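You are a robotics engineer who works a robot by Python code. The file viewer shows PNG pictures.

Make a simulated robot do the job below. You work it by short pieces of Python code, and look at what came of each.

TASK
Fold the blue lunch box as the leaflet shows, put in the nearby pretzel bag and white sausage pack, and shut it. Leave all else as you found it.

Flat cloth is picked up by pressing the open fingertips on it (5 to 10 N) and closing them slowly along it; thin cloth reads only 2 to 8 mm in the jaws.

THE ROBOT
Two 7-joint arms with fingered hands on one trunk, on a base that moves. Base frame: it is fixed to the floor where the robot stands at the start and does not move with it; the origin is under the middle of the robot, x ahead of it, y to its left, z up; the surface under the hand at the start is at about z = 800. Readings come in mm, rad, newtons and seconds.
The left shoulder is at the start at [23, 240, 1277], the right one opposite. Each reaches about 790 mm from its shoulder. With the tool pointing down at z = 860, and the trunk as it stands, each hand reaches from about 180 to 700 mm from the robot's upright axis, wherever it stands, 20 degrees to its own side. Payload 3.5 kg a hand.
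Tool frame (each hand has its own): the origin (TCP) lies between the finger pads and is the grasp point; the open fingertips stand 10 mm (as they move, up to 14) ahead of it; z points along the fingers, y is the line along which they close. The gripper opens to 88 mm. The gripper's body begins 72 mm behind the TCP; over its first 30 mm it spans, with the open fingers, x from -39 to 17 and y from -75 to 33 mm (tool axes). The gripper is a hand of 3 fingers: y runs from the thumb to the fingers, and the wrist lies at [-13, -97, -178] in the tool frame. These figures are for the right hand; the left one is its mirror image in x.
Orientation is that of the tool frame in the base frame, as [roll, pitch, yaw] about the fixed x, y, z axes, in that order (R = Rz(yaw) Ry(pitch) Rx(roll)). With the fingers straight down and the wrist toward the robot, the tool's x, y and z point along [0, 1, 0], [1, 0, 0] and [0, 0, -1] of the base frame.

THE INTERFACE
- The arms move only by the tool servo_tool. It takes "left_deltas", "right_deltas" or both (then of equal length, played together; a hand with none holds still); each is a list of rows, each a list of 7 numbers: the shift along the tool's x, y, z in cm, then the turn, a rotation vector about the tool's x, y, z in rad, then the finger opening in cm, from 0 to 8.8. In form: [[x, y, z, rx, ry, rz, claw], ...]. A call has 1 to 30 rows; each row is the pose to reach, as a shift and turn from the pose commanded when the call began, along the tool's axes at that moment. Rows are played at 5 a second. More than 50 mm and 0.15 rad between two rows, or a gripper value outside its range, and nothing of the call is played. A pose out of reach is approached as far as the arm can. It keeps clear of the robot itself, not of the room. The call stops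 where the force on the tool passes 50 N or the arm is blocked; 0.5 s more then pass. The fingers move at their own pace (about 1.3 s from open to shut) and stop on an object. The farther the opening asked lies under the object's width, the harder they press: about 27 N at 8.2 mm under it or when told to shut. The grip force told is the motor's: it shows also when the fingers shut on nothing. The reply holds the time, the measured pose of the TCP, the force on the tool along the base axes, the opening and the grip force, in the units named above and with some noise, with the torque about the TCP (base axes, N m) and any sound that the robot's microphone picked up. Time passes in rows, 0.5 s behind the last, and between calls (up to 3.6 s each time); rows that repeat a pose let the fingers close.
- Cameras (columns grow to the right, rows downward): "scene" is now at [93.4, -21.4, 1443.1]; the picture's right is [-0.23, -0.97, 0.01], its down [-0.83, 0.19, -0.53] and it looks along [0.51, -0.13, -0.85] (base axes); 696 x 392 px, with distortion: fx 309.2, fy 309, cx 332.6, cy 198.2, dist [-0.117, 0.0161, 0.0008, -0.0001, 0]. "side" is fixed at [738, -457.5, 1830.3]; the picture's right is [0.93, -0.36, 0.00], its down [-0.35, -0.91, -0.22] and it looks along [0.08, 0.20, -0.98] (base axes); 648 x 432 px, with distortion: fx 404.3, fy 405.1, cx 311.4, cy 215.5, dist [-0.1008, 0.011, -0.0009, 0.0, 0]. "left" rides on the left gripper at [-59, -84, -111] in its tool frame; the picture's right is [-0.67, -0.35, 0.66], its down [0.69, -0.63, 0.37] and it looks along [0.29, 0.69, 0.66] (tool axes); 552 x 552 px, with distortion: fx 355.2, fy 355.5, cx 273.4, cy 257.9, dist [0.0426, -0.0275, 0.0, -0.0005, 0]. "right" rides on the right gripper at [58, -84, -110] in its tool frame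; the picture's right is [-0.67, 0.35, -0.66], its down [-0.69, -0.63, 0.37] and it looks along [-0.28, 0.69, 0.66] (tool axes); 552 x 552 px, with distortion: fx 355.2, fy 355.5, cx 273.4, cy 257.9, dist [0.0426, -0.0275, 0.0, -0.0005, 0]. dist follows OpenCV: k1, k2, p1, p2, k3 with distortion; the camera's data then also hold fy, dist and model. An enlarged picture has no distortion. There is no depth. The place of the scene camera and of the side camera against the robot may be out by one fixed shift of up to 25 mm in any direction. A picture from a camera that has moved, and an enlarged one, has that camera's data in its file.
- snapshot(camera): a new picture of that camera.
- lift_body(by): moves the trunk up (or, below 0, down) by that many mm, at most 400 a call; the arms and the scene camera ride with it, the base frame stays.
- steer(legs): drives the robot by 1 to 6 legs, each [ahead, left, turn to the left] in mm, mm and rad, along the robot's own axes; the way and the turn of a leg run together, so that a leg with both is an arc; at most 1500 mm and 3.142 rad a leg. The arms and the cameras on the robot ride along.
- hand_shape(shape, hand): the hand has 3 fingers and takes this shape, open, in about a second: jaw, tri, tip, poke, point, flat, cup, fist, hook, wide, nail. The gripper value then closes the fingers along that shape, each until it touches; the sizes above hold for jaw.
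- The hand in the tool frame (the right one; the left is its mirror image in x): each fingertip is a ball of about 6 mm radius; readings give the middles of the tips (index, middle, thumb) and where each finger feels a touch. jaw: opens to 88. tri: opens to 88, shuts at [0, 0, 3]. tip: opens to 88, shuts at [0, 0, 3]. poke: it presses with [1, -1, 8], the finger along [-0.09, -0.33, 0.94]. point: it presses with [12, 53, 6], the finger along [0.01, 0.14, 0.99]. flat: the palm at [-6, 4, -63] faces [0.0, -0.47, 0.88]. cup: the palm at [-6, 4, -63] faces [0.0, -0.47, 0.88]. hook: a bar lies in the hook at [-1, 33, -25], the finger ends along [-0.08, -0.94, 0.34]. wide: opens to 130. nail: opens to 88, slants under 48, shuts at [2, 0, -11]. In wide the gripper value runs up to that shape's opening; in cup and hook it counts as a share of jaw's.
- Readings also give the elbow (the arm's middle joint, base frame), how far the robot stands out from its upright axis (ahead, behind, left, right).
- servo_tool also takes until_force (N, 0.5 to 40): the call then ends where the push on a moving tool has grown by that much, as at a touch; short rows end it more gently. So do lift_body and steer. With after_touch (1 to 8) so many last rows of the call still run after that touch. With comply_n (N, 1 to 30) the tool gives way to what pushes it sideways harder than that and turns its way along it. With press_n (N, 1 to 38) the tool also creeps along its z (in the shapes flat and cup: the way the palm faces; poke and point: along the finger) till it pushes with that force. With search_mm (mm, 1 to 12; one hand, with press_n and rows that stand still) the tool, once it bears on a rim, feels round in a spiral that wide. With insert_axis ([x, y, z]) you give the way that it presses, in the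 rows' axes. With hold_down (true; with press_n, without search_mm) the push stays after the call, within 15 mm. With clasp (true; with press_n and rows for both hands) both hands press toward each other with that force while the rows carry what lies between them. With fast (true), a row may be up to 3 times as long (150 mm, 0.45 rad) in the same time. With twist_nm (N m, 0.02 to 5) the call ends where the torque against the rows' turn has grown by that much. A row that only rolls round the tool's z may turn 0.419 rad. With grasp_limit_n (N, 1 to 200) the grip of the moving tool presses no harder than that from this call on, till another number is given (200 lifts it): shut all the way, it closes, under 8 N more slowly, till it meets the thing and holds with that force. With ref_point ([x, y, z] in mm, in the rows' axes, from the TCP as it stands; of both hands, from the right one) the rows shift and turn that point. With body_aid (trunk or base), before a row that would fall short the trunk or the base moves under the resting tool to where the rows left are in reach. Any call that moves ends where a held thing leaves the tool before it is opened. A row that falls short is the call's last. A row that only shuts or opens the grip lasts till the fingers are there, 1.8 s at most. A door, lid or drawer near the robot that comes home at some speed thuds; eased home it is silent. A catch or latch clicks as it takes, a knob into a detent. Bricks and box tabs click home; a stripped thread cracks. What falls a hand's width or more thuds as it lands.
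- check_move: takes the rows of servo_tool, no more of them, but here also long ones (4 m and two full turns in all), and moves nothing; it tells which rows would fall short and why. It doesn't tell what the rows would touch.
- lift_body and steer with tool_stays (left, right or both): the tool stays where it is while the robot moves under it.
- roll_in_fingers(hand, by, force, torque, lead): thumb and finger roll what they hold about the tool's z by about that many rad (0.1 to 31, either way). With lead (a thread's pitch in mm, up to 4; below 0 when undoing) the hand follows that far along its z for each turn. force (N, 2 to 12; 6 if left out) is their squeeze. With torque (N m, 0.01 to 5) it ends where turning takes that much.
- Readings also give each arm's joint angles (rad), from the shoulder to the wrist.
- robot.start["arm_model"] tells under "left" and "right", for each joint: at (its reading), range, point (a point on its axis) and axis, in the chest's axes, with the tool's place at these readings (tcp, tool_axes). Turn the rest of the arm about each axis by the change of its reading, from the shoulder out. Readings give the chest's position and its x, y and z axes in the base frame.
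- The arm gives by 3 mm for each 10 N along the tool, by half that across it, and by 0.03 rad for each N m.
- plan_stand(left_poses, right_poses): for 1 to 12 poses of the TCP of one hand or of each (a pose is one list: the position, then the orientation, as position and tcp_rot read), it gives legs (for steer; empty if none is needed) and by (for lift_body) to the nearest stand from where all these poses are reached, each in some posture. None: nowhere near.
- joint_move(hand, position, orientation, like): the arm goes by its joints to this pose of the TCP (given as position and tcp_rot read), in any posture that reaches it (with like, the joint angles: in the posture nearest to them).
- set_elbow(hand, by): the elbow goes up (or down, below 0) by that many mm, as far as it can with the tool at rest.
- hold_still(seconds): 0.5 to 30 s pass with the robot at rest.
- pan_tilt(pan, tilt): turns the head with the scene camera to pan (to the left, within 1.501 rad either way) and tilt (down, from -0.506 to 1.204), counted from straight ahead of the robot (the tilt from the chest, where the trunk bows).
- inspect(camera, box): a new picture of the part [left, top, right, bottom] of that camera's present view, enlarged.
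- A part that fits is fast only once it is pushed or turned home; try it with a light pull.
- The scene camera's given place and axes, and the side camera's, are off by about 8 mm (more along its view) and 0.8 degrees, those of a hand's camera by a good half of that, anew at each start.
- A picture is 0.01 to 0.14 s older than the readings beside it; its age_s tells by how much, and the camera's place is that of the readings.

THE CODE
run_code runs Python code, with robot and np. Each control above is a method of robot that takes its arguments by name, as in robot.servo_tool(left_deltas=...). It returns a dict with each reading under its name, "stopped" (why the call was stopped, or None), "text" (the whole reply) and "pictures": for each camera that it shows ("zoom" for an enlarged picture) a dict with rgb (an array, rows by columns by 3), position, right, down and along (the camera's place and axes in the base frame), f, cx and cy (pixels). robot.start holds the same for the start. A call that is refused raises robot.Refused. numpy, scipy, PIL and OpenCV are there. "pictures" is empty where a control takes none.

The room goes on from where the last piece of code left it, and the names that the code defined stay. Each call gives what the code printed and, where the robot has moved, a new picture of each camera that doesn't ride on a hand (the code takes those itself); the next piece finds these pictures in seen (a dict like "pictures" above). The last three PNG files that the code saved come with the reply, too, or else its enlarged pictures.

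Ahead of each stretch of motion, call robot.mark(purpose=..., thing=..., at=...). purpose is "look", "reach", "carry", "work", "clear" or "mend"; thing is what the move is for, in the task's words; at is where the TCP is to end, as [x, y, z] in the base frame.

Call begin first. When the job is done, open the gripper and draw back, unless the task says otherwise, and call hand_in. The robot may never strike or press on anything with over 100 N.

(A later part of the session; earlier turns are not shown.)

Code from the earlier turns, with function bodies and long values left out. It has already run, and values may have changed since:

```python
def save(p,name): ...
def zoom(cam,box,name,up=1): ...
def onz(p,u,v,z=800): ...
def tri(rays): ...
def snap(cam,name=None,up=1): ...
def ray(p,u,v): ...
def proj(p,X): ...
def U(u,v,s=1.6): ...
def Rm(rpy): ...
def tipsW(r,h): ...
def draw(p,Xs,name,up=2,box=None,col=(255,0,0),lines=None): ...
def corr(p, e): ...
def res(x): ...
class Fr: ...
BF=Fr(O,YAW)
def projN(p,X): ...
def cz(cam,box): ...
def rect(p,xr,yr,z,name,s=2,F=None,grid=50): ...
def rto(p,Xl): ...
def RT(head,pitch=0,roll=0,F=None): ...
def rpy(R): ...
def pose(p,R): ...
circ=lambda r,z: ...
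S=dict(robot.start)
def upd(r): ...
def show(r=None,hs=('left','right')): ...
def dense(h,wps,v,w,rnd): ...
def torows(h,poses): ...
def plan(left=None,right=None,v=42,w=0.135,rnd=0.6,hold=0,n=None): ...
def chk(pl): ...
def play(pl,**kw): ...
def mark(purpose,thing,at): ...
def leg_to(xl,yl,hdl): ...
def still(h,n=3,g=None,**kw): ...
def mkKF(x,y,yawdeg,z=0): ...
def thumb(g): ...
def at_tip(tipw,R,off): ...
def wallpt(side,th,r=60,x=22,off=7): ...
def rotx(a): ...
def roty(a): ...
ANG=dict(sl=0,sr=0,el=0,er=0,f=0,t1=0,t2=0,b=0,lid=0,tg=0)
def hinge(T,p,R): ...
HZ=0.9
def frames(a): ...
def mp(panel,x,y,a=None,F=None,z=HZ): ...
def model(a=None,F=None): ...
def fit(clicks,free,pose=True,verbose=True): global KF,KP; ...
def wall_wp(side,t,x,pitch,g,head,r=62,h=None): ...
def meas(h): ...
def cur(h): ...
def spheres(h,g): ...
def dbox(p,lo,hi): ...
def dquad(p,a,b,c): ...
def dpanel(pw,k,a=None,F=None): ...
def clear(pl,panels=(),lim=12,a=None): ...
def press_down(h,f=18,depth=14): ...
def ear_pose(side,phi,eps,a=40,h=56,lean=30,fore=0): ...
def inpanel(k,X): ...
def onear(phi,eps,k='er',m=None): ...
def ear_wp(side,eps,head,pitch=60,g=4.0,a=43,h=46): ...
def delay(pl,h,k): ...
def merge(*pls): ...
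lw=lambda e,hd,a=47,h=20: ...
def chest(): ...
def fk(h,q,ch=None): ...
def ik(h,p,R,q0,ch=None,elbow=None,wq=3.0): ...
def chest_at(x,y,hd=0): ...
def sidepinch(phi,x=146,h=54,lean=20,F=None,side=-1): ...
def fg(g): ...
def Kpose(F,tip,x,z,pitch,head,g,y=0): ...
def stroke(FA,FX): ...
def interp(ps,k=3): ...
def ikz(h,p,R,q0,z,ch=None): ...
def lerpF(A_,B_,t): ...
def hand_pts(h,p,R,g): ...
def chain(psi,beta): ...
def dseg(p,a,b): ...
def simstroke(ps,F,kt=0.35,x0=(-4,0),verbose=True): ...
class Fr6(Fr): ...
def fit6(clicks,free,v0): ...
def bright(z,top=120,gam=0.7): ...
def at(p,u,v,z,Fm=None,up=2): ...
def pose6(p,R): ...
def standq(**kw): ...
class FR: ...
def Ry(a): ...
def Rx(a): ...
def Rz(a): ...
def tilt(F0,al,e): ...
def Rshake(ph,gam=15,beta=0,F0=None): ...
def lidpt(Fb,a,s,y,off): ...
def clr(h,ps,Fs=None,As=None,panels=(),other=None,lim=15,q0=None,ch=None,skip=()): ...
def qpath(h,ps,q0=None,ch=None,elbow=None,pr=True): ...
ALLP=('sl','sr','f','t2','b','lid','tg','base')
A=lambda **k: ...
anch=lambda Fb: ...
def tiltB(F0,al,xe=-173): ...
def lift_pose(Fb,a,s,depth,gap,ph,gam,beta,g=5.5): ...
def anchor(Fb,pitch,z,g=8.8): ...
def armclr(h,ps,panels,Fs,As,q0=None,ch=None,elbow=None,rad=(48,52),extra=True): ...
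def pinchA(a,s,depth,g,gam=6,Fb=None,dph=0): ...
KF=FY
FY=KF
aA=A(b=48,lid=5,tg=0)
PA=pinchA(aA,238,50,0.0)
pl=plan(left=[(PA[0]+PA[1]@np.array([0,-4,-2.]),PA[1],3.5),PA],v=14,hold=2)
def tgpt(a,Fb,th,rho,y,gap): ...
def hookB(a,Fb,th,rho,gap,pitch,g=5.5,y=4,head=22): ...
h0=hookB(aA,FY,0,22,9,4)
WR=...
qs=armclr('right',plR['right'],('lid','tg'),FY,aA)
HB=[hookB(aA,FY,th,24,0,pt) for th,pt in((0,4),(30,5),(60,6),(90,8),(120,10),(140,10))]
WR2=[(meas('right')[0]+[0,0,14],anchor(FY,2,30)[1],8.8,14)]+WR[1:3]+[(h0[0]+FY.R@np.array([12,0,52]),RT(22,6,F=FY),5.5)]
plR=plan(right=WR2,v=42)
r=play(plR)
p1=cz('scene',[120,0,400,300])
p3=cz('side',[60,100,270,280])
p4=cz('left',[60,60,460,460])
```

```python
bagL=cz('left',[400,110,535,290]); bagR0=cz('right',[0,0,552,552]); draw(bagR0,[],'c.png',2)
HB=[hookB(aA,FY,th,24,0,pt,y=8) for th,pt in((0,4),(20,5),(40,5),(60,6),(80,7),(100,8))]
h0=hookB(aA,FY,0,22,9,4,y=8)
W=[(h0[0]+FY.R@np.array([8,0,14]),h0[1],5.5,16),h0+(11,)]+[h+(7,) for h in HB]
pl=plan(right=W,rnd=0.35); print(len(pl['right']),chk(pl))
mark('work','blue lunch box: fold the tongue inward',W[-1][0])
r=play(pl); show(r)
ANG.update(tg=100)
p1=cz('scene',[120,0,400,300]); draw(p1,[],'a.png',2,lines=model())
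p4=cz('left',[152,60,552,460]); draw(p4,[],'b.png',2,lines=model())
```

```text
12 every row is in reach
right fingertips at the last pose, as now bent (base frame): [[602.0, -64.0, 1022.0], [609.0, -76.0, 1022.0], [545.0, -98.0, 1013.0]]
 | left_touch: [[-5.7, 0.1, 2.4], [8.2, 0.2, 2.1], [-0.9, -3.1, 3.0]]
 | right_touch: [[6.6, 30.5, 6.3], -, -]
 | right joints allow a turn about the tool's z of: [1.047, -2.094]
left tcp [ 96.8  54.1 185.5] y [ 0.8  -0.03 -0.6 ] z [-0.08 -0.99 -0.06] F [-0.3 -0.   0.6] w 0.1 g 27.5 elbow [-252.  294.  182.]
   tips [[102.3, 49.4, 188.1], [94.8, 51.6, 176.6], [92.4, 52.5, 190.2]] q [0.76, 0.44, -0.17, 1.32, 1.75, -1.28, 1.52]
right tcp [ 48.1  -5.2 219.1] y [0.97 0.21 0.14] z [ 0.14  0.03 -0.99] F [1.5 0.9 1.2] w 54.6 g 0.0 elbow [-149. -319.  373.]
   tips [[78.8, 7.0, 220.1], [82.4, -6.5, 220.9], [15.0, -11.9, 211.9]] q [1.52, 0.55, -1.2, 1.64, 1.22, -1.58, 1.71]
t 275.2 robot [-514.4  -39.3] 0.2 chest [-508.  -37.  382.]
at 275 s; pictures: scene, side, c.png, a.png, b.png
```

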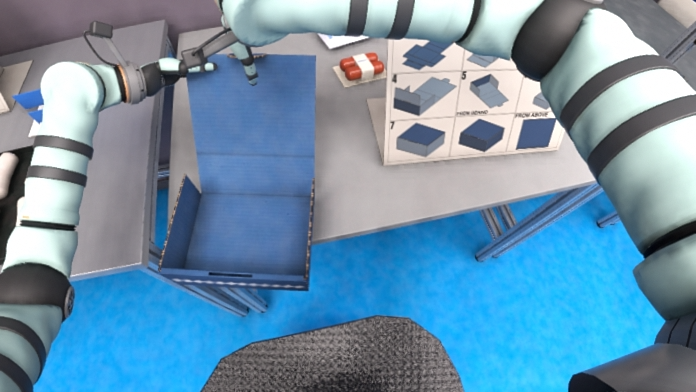

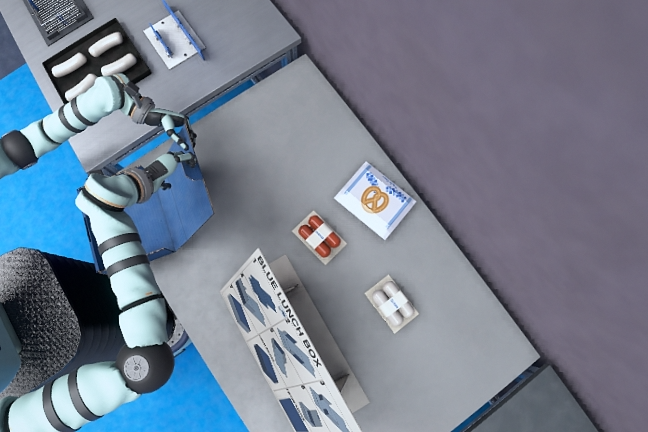

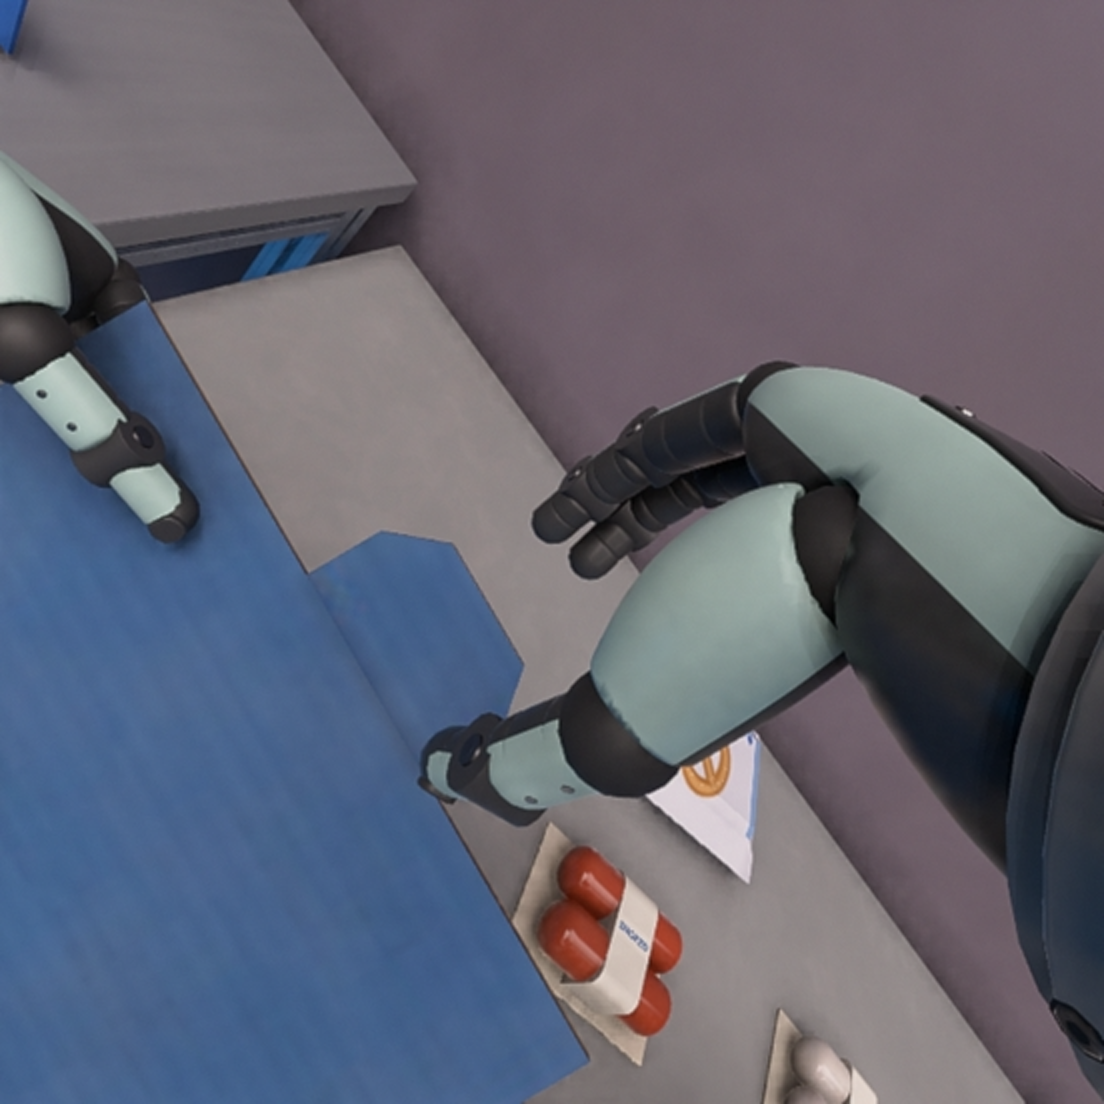

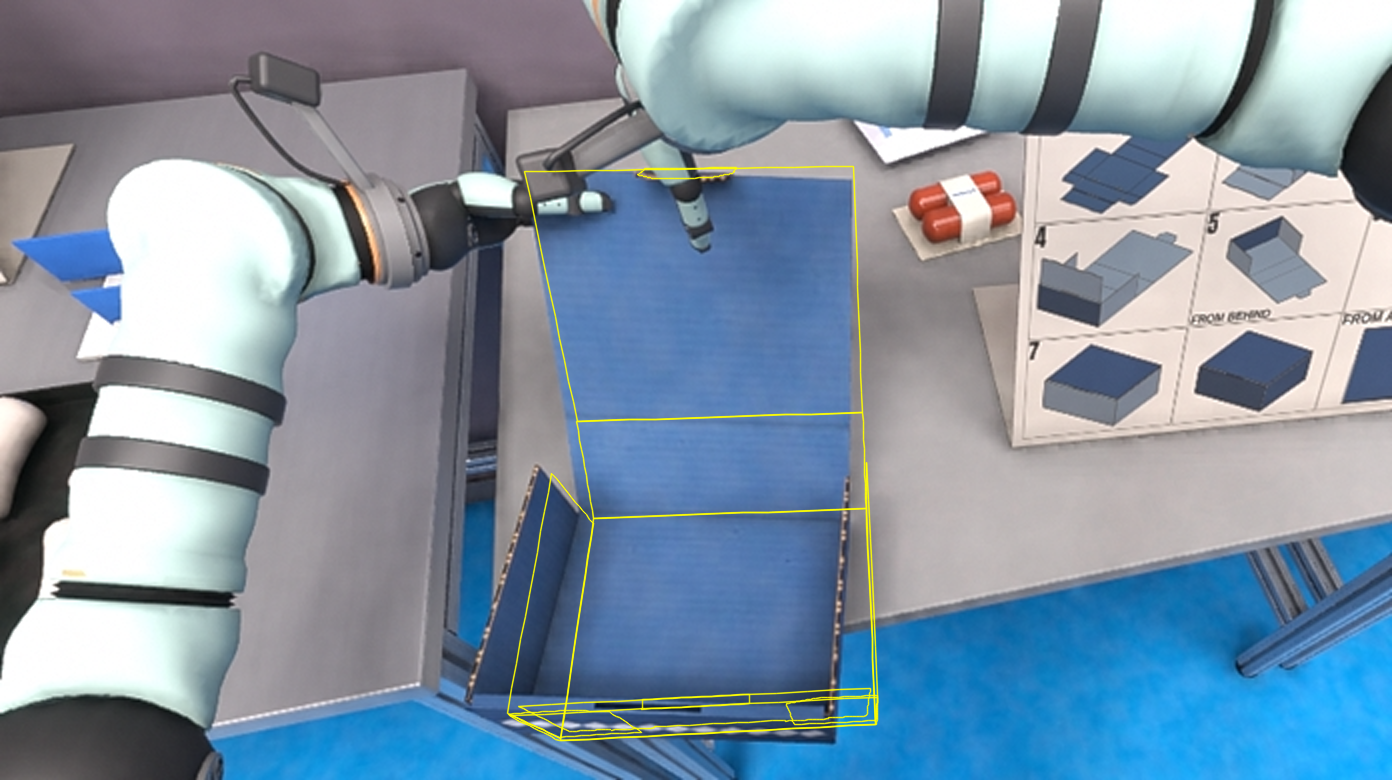

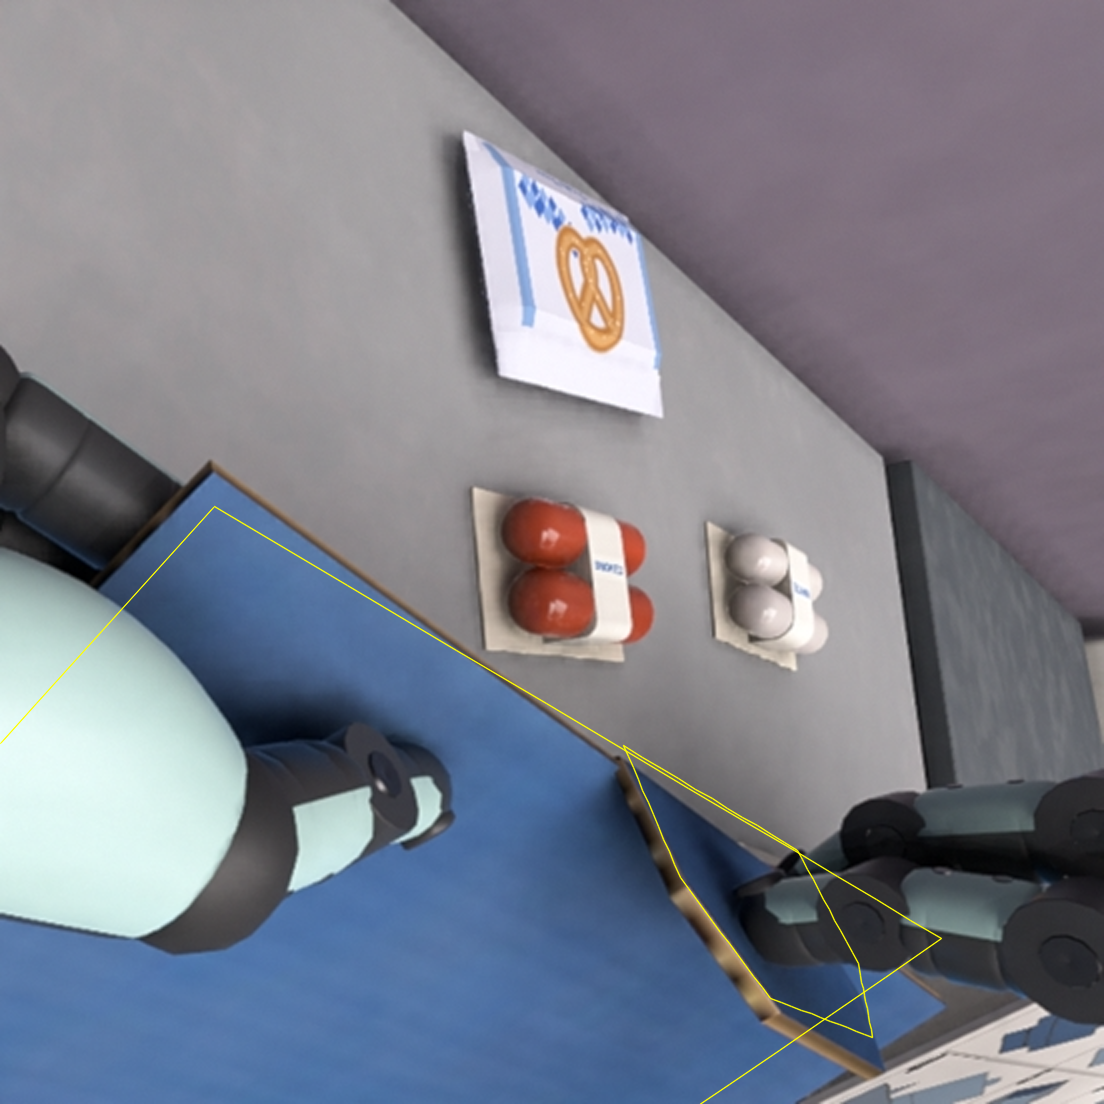

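```python
sh=FY.R@np.array([-3.5,0,0])
HB=[hookB(aA,FY,th,24,0,pt,y=8) for th,pt in((115,9),(130,10),(146,10))]
W=[(h[0]+sh*f,h[1],h[2],5) for h,f in zip(HB,(0.6,1,1))]
pl=plan(right=W,rnd=0.3); print(len(pl['right']),chk(pl))
mark('work','blue lunch box: fold the tongue inward',W[-1][0])
r=play(pl,until_force=6); show(r)
ANG.update(tg=138)
p1=cz('scene',[120,0,400,300]); draw(p1,[],'a.png',2,lines=model())
p4=cz('left',[152,130,552,530]); draw(p4,[],'b.png',2,lines=model())
p5=cz('right',[100,100,400,400]); draw(p5,[],'c.png',2,lines=model())
```

```text
7 every row is in reach
right fingertips at the last pose, as now bent (base frame): [[590.0, -66.0, 1000.0], [598.0, -78.0, 1001.0], [534.0, -100.0, 990.0]]
 | left_touch: [[-5.2, 0.1, 2.6], [7.3, -0.2, 3.3], [-1.3, -3.4, 1.9]]
 | right_touch: [-, [-13.7, 32.7, 9.8], -]
 | right joints allow a turn about the tool's z of: [1.047, -2.269]
left tcp [ 97.   54.  185.5] y [ 0.8  -0.03 -0.6 ] z [-0.08 -0.99 -0.06] F [0.5 0.2 0.1] w 0.1 g 27.1 elbow [-252.  294.  182.]
   tips [[102.5, 49.4, 188.1], [95.0, 51.5, 176.6], [92.6, 52.5, 190.2]] q [0.76, 0.44, -0.17, 1.32, 1.75, -1.28, 1.52]
right tcp [ 37.9  -6.  197.7] y [0.96 0.22 0.17] z [ 0.17  0.04 -0.98] F [-0.1  0.2  2.5] w 54.6 g 0.0 elbow [-153. -326.  356.]
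   tips [[69.0, 6.5, 200.0], [71.9, -7.8, 201.0], [5.1, -12.9, 189.4]] q [1.46, 0.55, -1.22, 1.7, 1.13, -1.58, 1.77]
t 277.1 robot [-514.4  -39.3] 0.2 chest [-508.  -37.  382.]
at 277 s; pictures: scene, side, a.png, b.png, c.png
```

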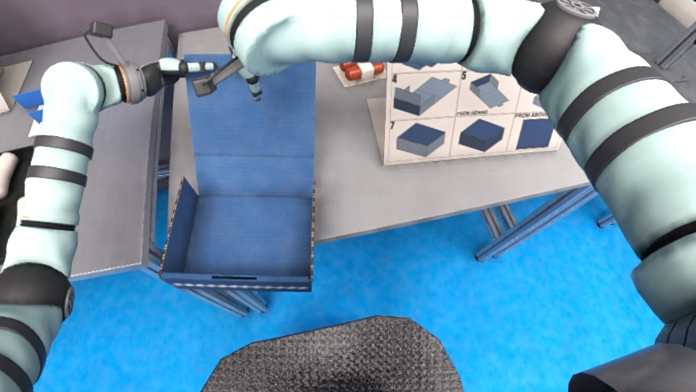

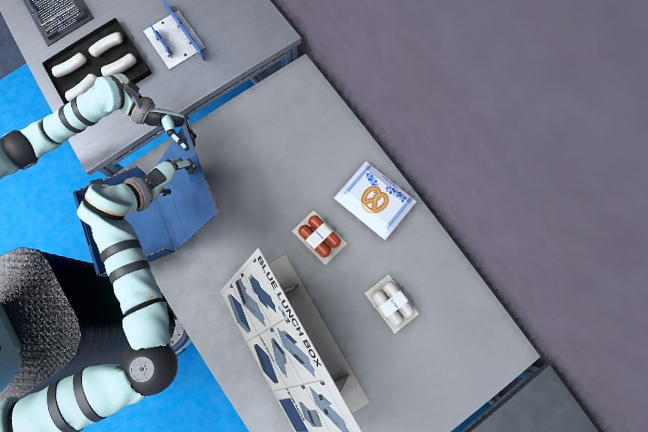

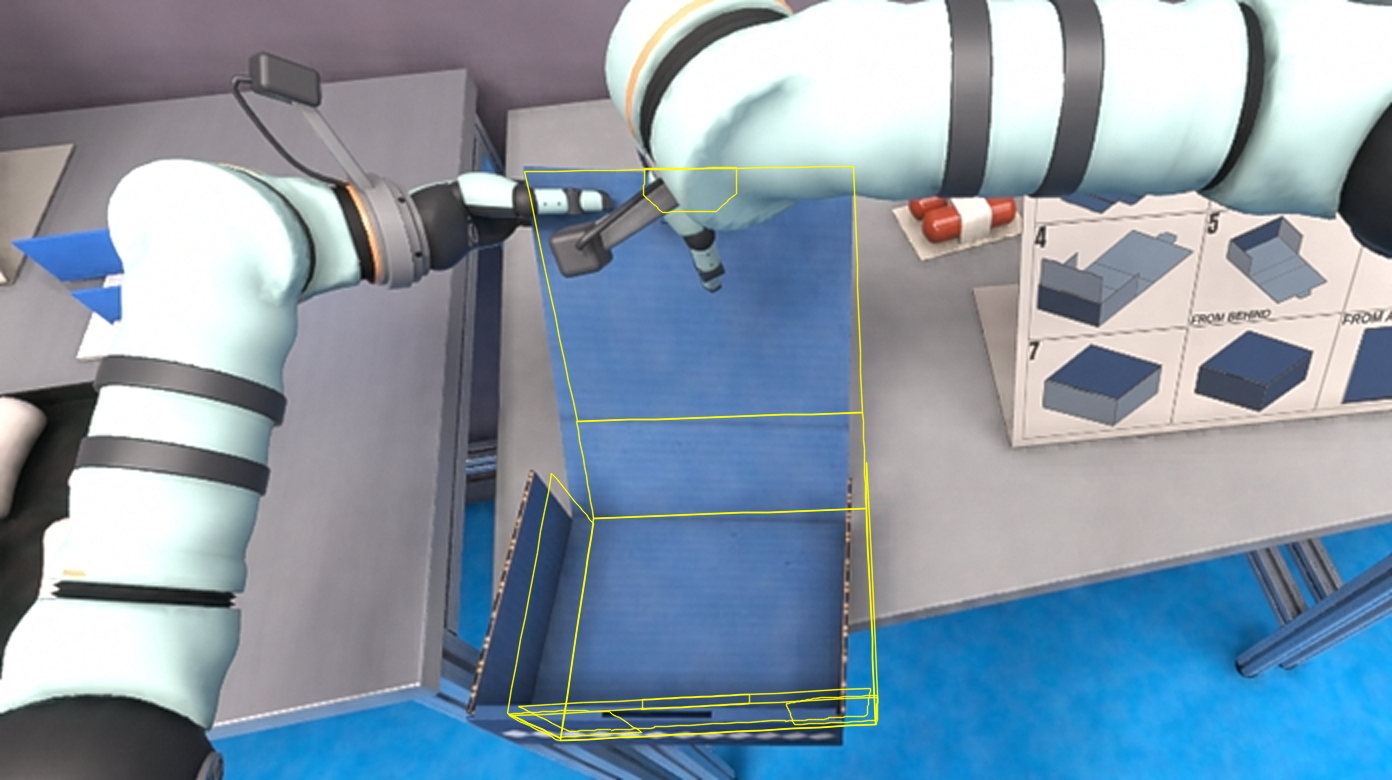

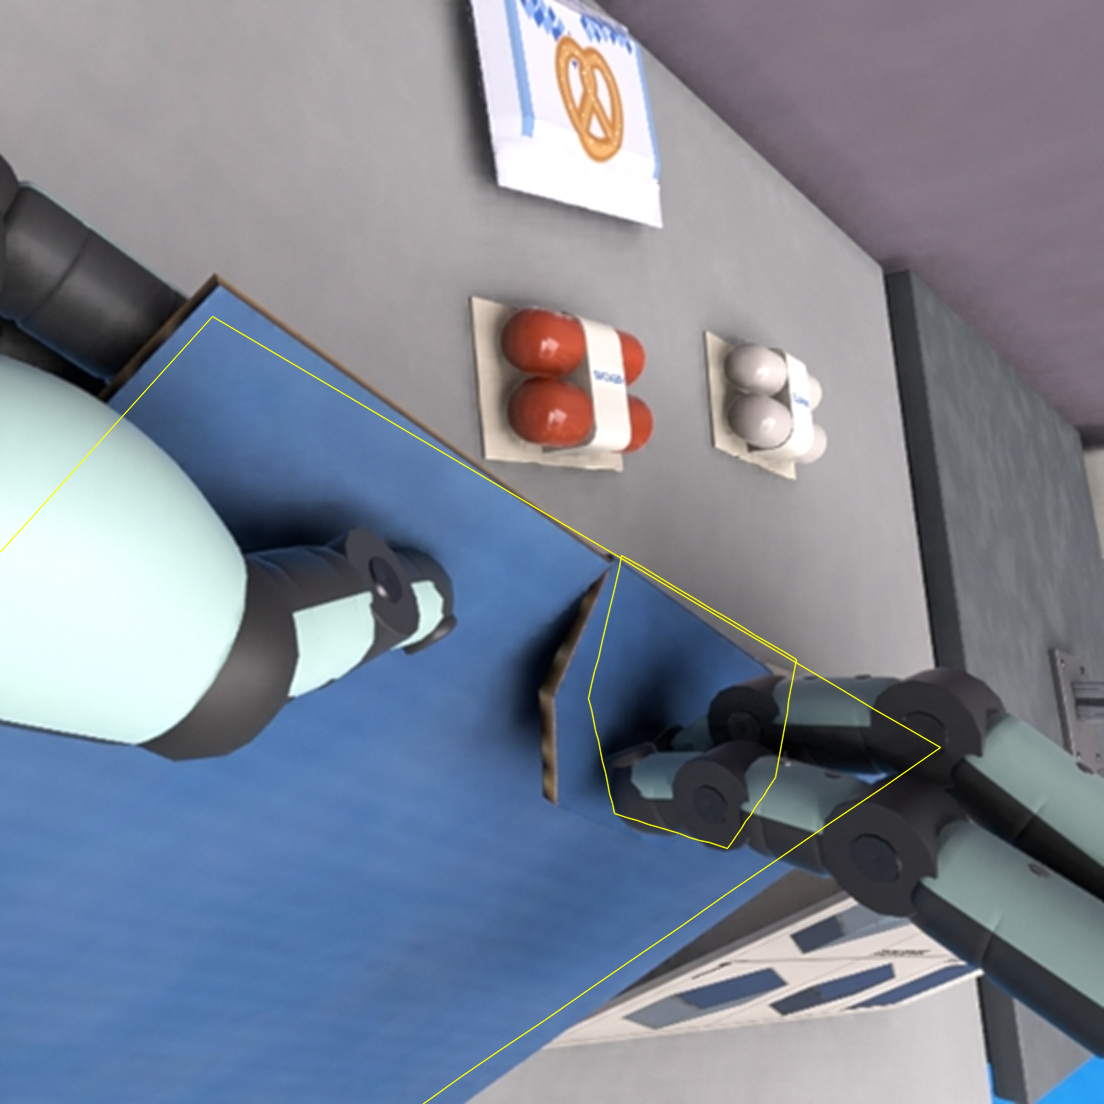

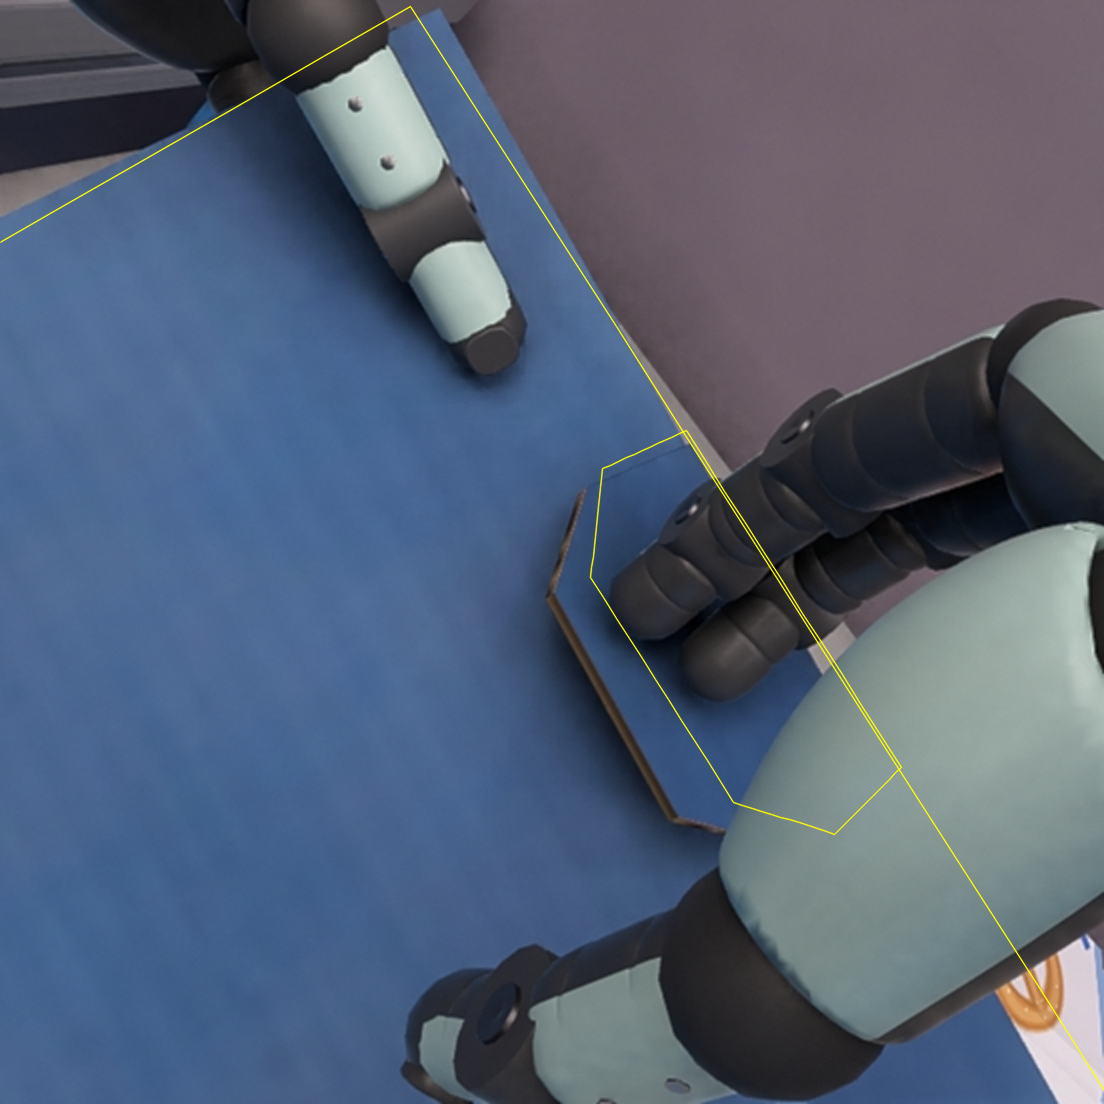

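```python
st=robot.start
print(st['chest position'],st['chest axes'],st['trunk travel left (down, up)'],st['stands out'],st['left_elbow'])
print(S['chest position'],S['chest axes'],S['trunk travel left (down, up)'],S['stands out'],S['robot x, y, heading'])
for z in (400,200,0,-200,-400):
    out=[]
    for x in (100,200,300,400):
        out.append(standq(right=[(BF.w((x,-279,z)),RT(0,30))]).replace('\n',' '))
    print(z,out)
ps=cz('side',[0,220,230,432]); draw(ps,[],'a.png',2)
```

```text
[-20.1, -1.9, 1276.9] [[0.9995, 0.0, -0.0307], [0.0, 1.0, 0.0005], [0.0307, -0.0005, 0.9995]] [-352.0, 103.0] [447.0, 230.0, 302.0, 338.0] [93.5, 190.4, 984.7]
[41.8, -245.1, 1182.8] [[0.966, 0.2357, -0.106], [-0.2371, 0.9715, -0.0006], [0.1029, 0.0257, 0.9944]] [-258.0, 197.0] [651.0, 253.0, 403.0, 340.0] [36.0, -249.4, 0.244]
400 ['legs: [] by: 0.0', 'legs: [[75.0, 0.0, 0.0]] by: 0.0', 'legs: [[75.0, 0.0, 0.0], [0.0, 0.0, 0.262]] by: 0.0', 'legs: [[150.0, 0.0, 0.0], [0.0, 0.0, 0.262]] by: 0.0']
200 ['legs: [] by: 0.0', 'legs: [] by: -100.0', 'legs: [[75.0, 0.0, 0.0]] by: -100.0', 'legs: [[150.0, 0.0, 0.0], [0.0, 0.0, 0.262]] by: -100.0']
0 ['legs: [] by: 0.0', 'legs: [] by: -100.0', 'legs: [[0.0, 0.0, 0.262]] by: -200.0', 'legs: [[150.0, 0.0, 0.0], [0.0, 0.0, 0.262]] by: -100.0']
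-200 ['legs: [] by: -200.0', 'legs: [] by: -200.0', 'legs: [[75.0, -75.0, 0.0], [0.0, 0.0, 0.262]] by: -200.0', 'legs: [[75.0, -75.0, 0.0], [0.0, 0.0, 0.524]] by: -200.0']
-400 ['legs: [[75.0, -75.0, 0.0], [0.0, 0.0, 0.262]] by: -200.0', 'legs: [[75.0, -75.0, 0.0], [0.0, 0.0, 0.524]] by: -200.0', 'legs: [[75.0, -75.0, 0.0], [0.0, 0.0, 0.524]] by: -200.0', 'legs: None by: None']
at 277 s; pictures: scene, side, a.png
```

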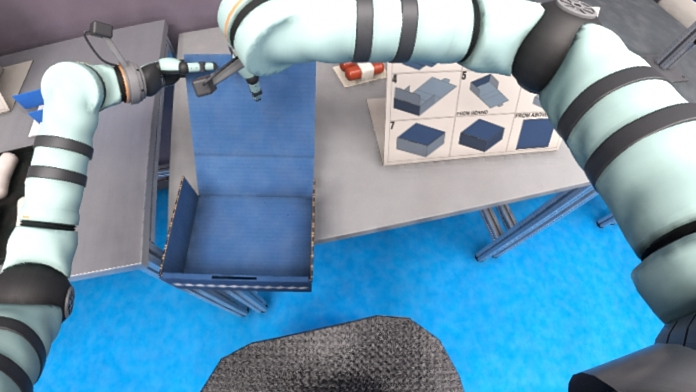

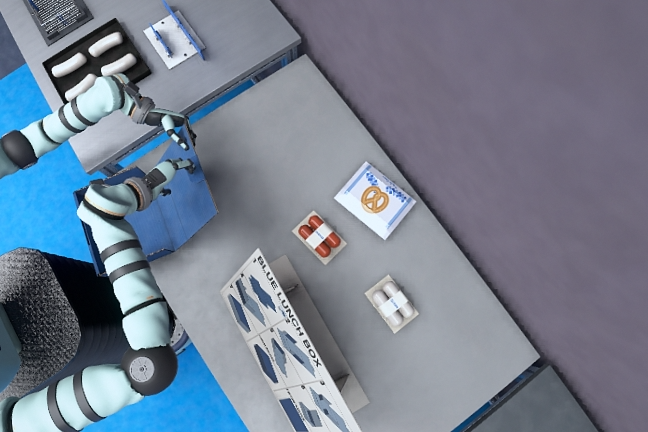

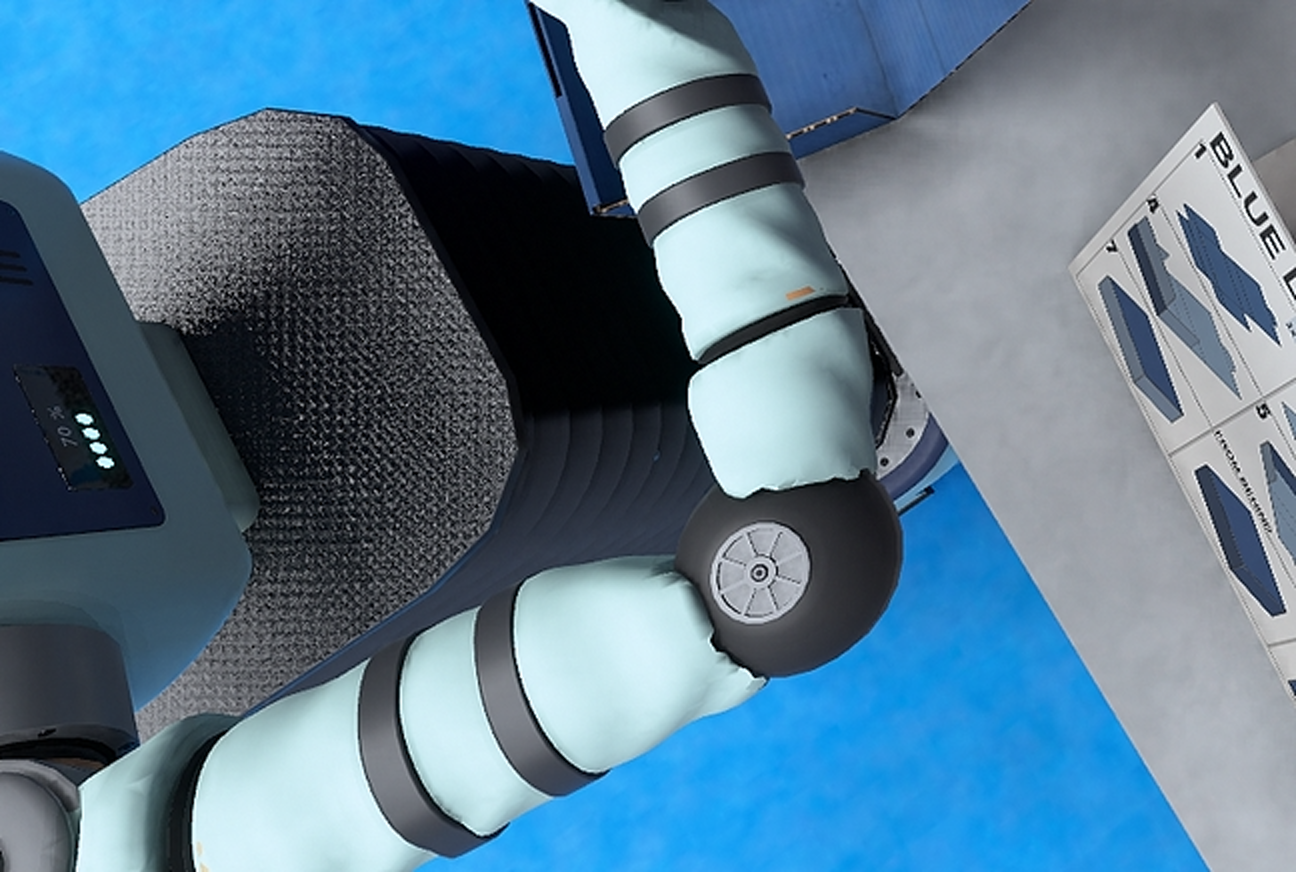

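```python
bagL=cz('left',[305,112,400,222]); draw(bagL,[],'a.png',2)
bagS=cz('side',[328,155,422,245]); draw(bagS,[],'b.png',2)
packL=cz('left',[400,235,470,310]); draw(packL,[],'c.png',2)
print(BF.l(bagL['position']),BF.l(bagS['position']))
```

```text
[ 75.985 155.953 280.958] [ 121.949 -393.249 1044.061]
at 277 s; pictures: a.png, b.png, c.png
```

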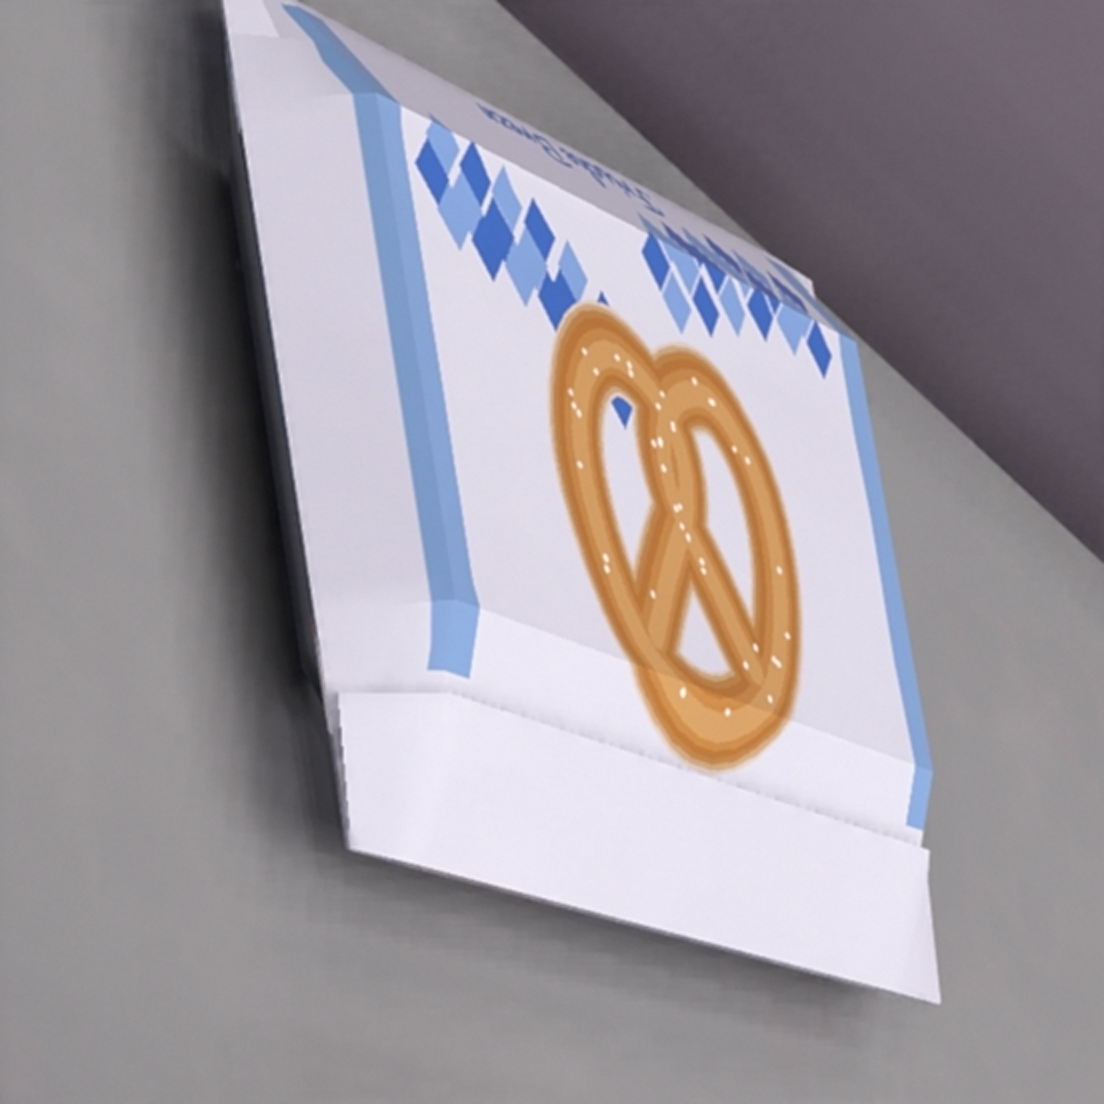

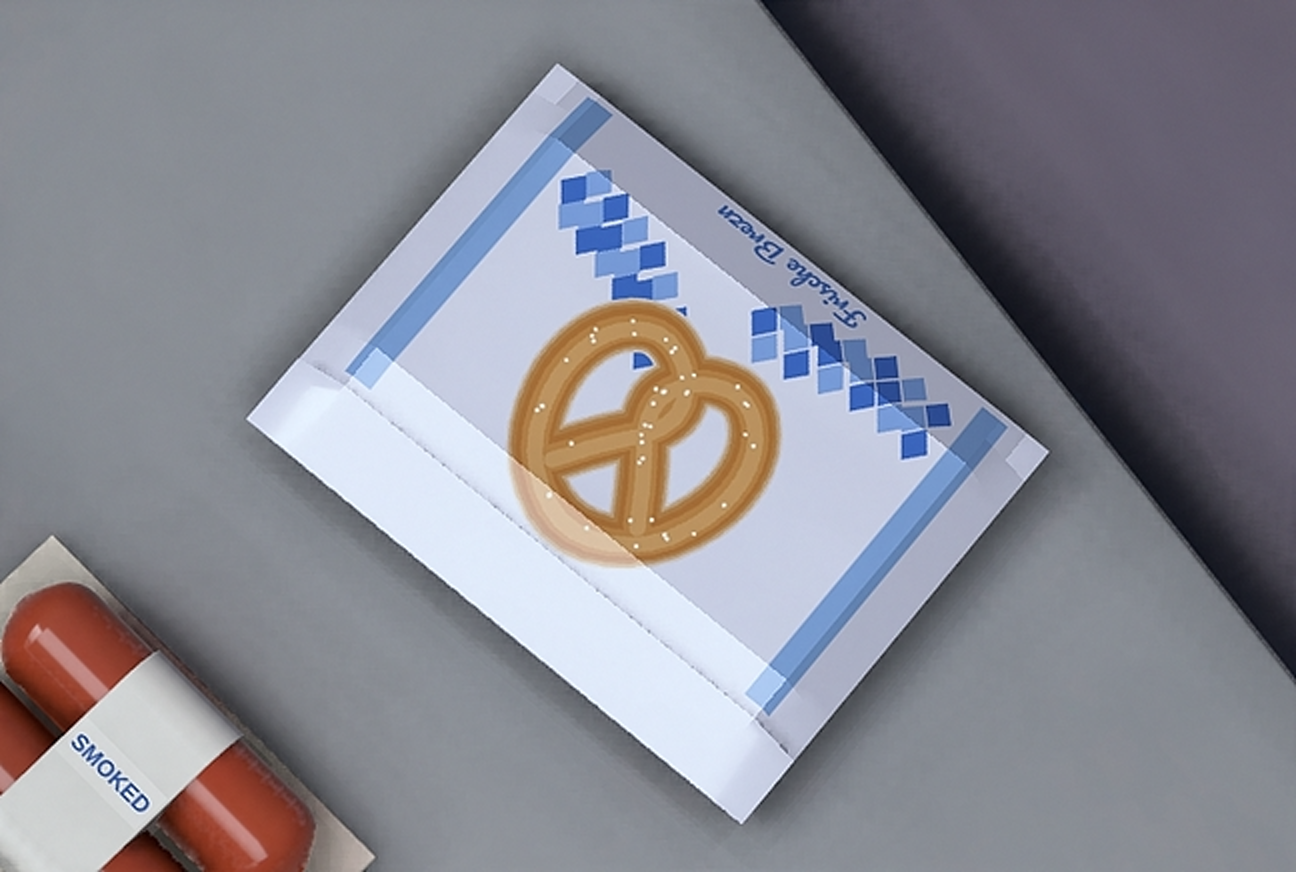

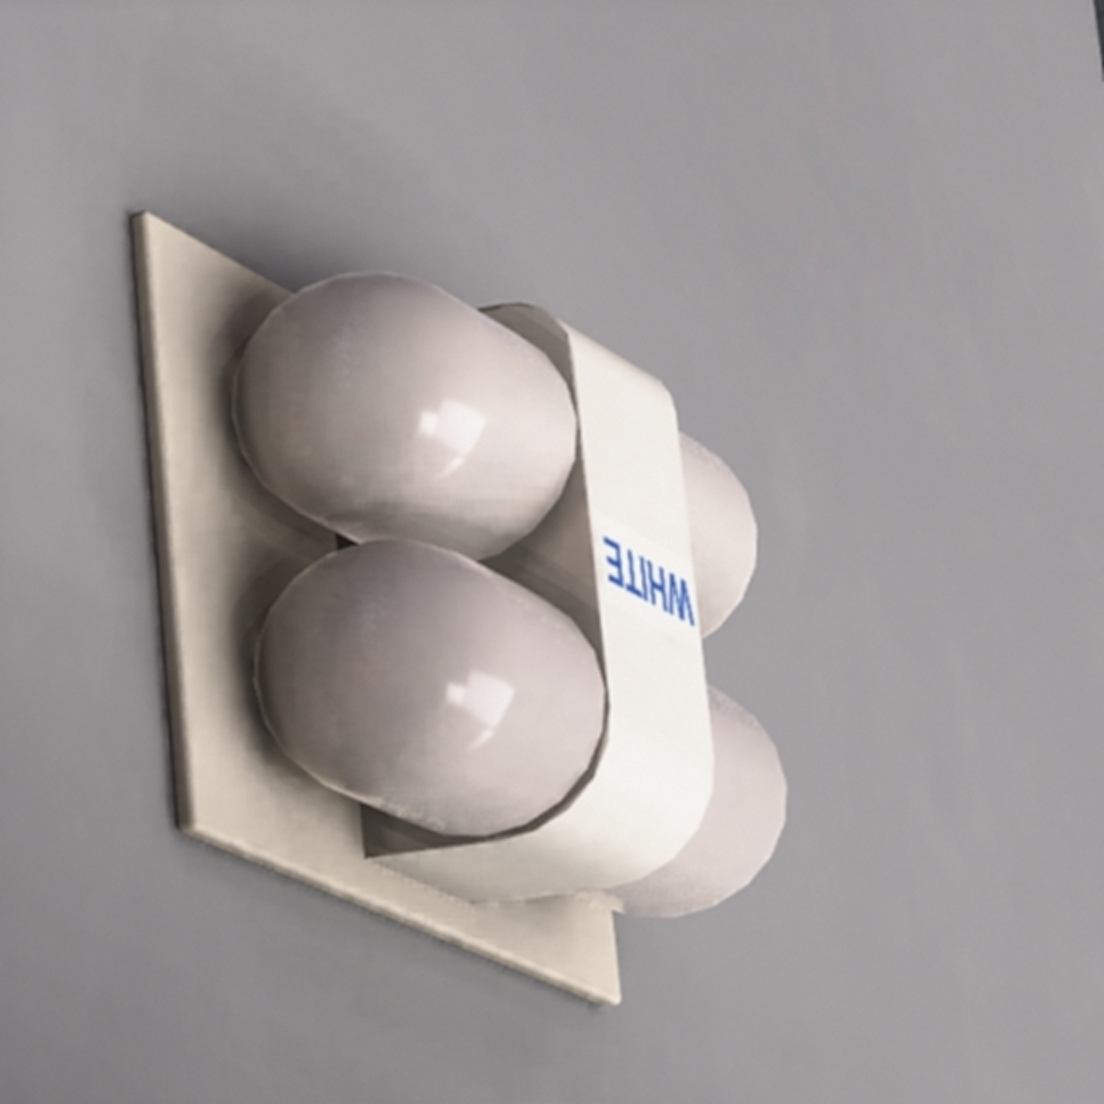

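```python
def tri2(pa,a,pb,b,up=2):
    o1,d1=ray(pa,*U(*a,up)); o2,d2=ray(pb,*U(*b,up)); d1=d1/np.linalg.norm(d1); d2=d2/np.linalg.norm(d2)
    t=np.linalg.lstsq(np.array([d1,-d2]).T,o2-o1,rcond=None)[0]; P1=o1+t[0]*d1; P2=o2+t[1]*d2
    return BF.l(P1).round(1),round(np.linalg.norm(P1-P2),1)
for n,a,b in [('NL',(248,418),(350,849)),('NR',(741,824),(940,1002)),('FR',(1049,452),(812,281)),('tNL',(392,366),(479,605)),('tFL',(572,152),(400,101)),('tNR',(768,668),(913,764)),('tFR',(950,451),(840,335)),('sNL',(371,389),(470,677)),('sFL',(612,116),(303,8))]:
    print(n,*tri2(bagS,a,bagL,b))
packS=cz('side',[350,265,435,345]); draw(packS,[],'a.png',2)
```

```text
NL [ 332.5 -203.     9.8] 1.1
NR [ 374.8 -370.7   10.6] 2.7
FR [ 506.7 -337.3   10.4] 2.6
tNL [ 370.6 -216.    22.7] 3.6
tFL [ 447.2 -195.3   23.5] 2.7
tNR [ 403.3 -341.6   22.9] 3.2
tFR [ 480.1 -322.3   23.5] 2.4
sNL [ 362.7 -217.5   20. ] 1.7
sFL [ 467.3 -190.5    9.3] 4.4
at 277 s; pictures: a.png
```

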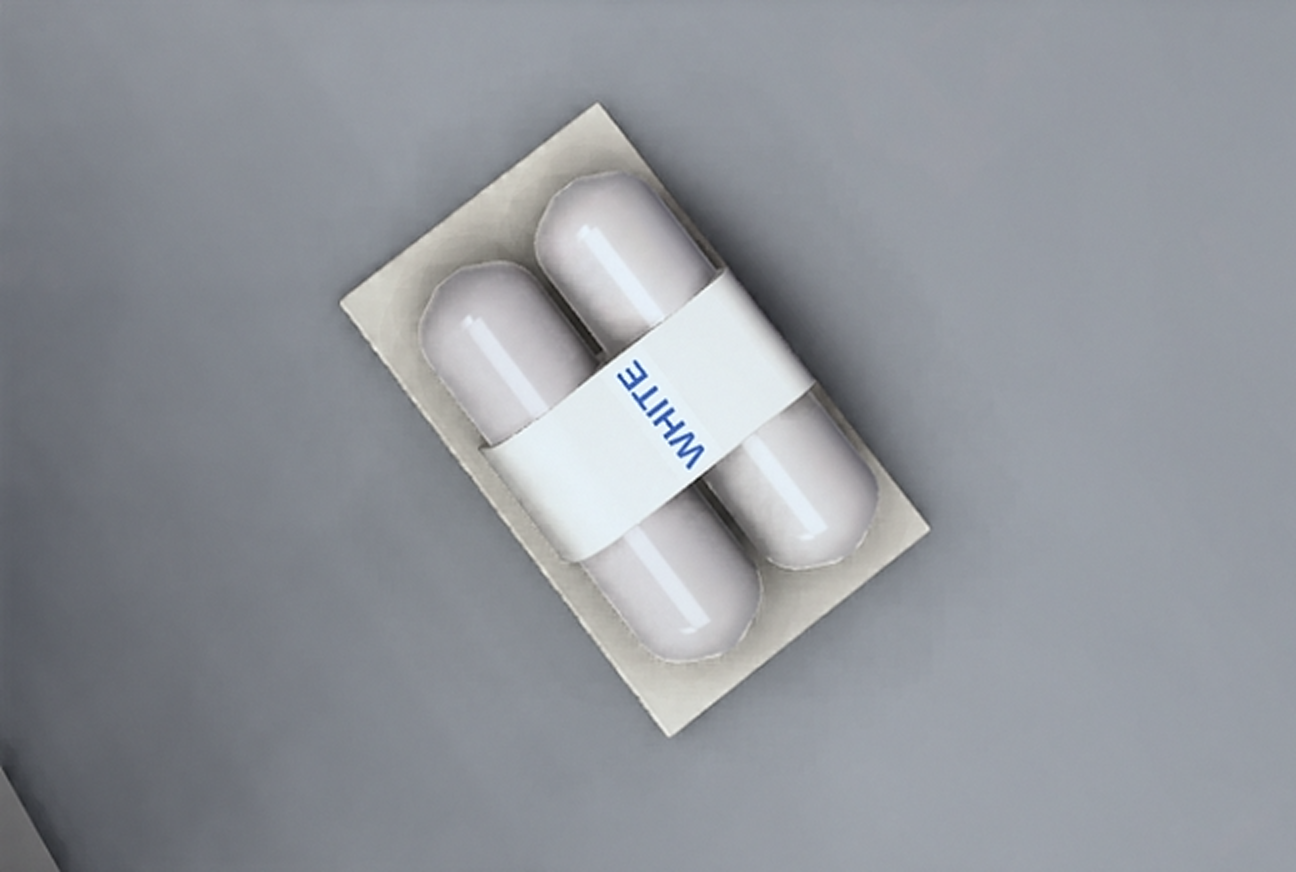

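```python
a=bright(cz('side',[480,300,648,432]),170); draw(a,[],'a.png',2)
b=bright(cz('left',[380,130,552,330]),190); draw(b,[],'b.png',2)
c=cz('scene',[0,0,696,392]); c=bright(cz('scene',[130,0,230,110]),190); draw(c,[],'c.png',2)
```

```text
at 277 s; pictures: a.png, b.png, c.png
```

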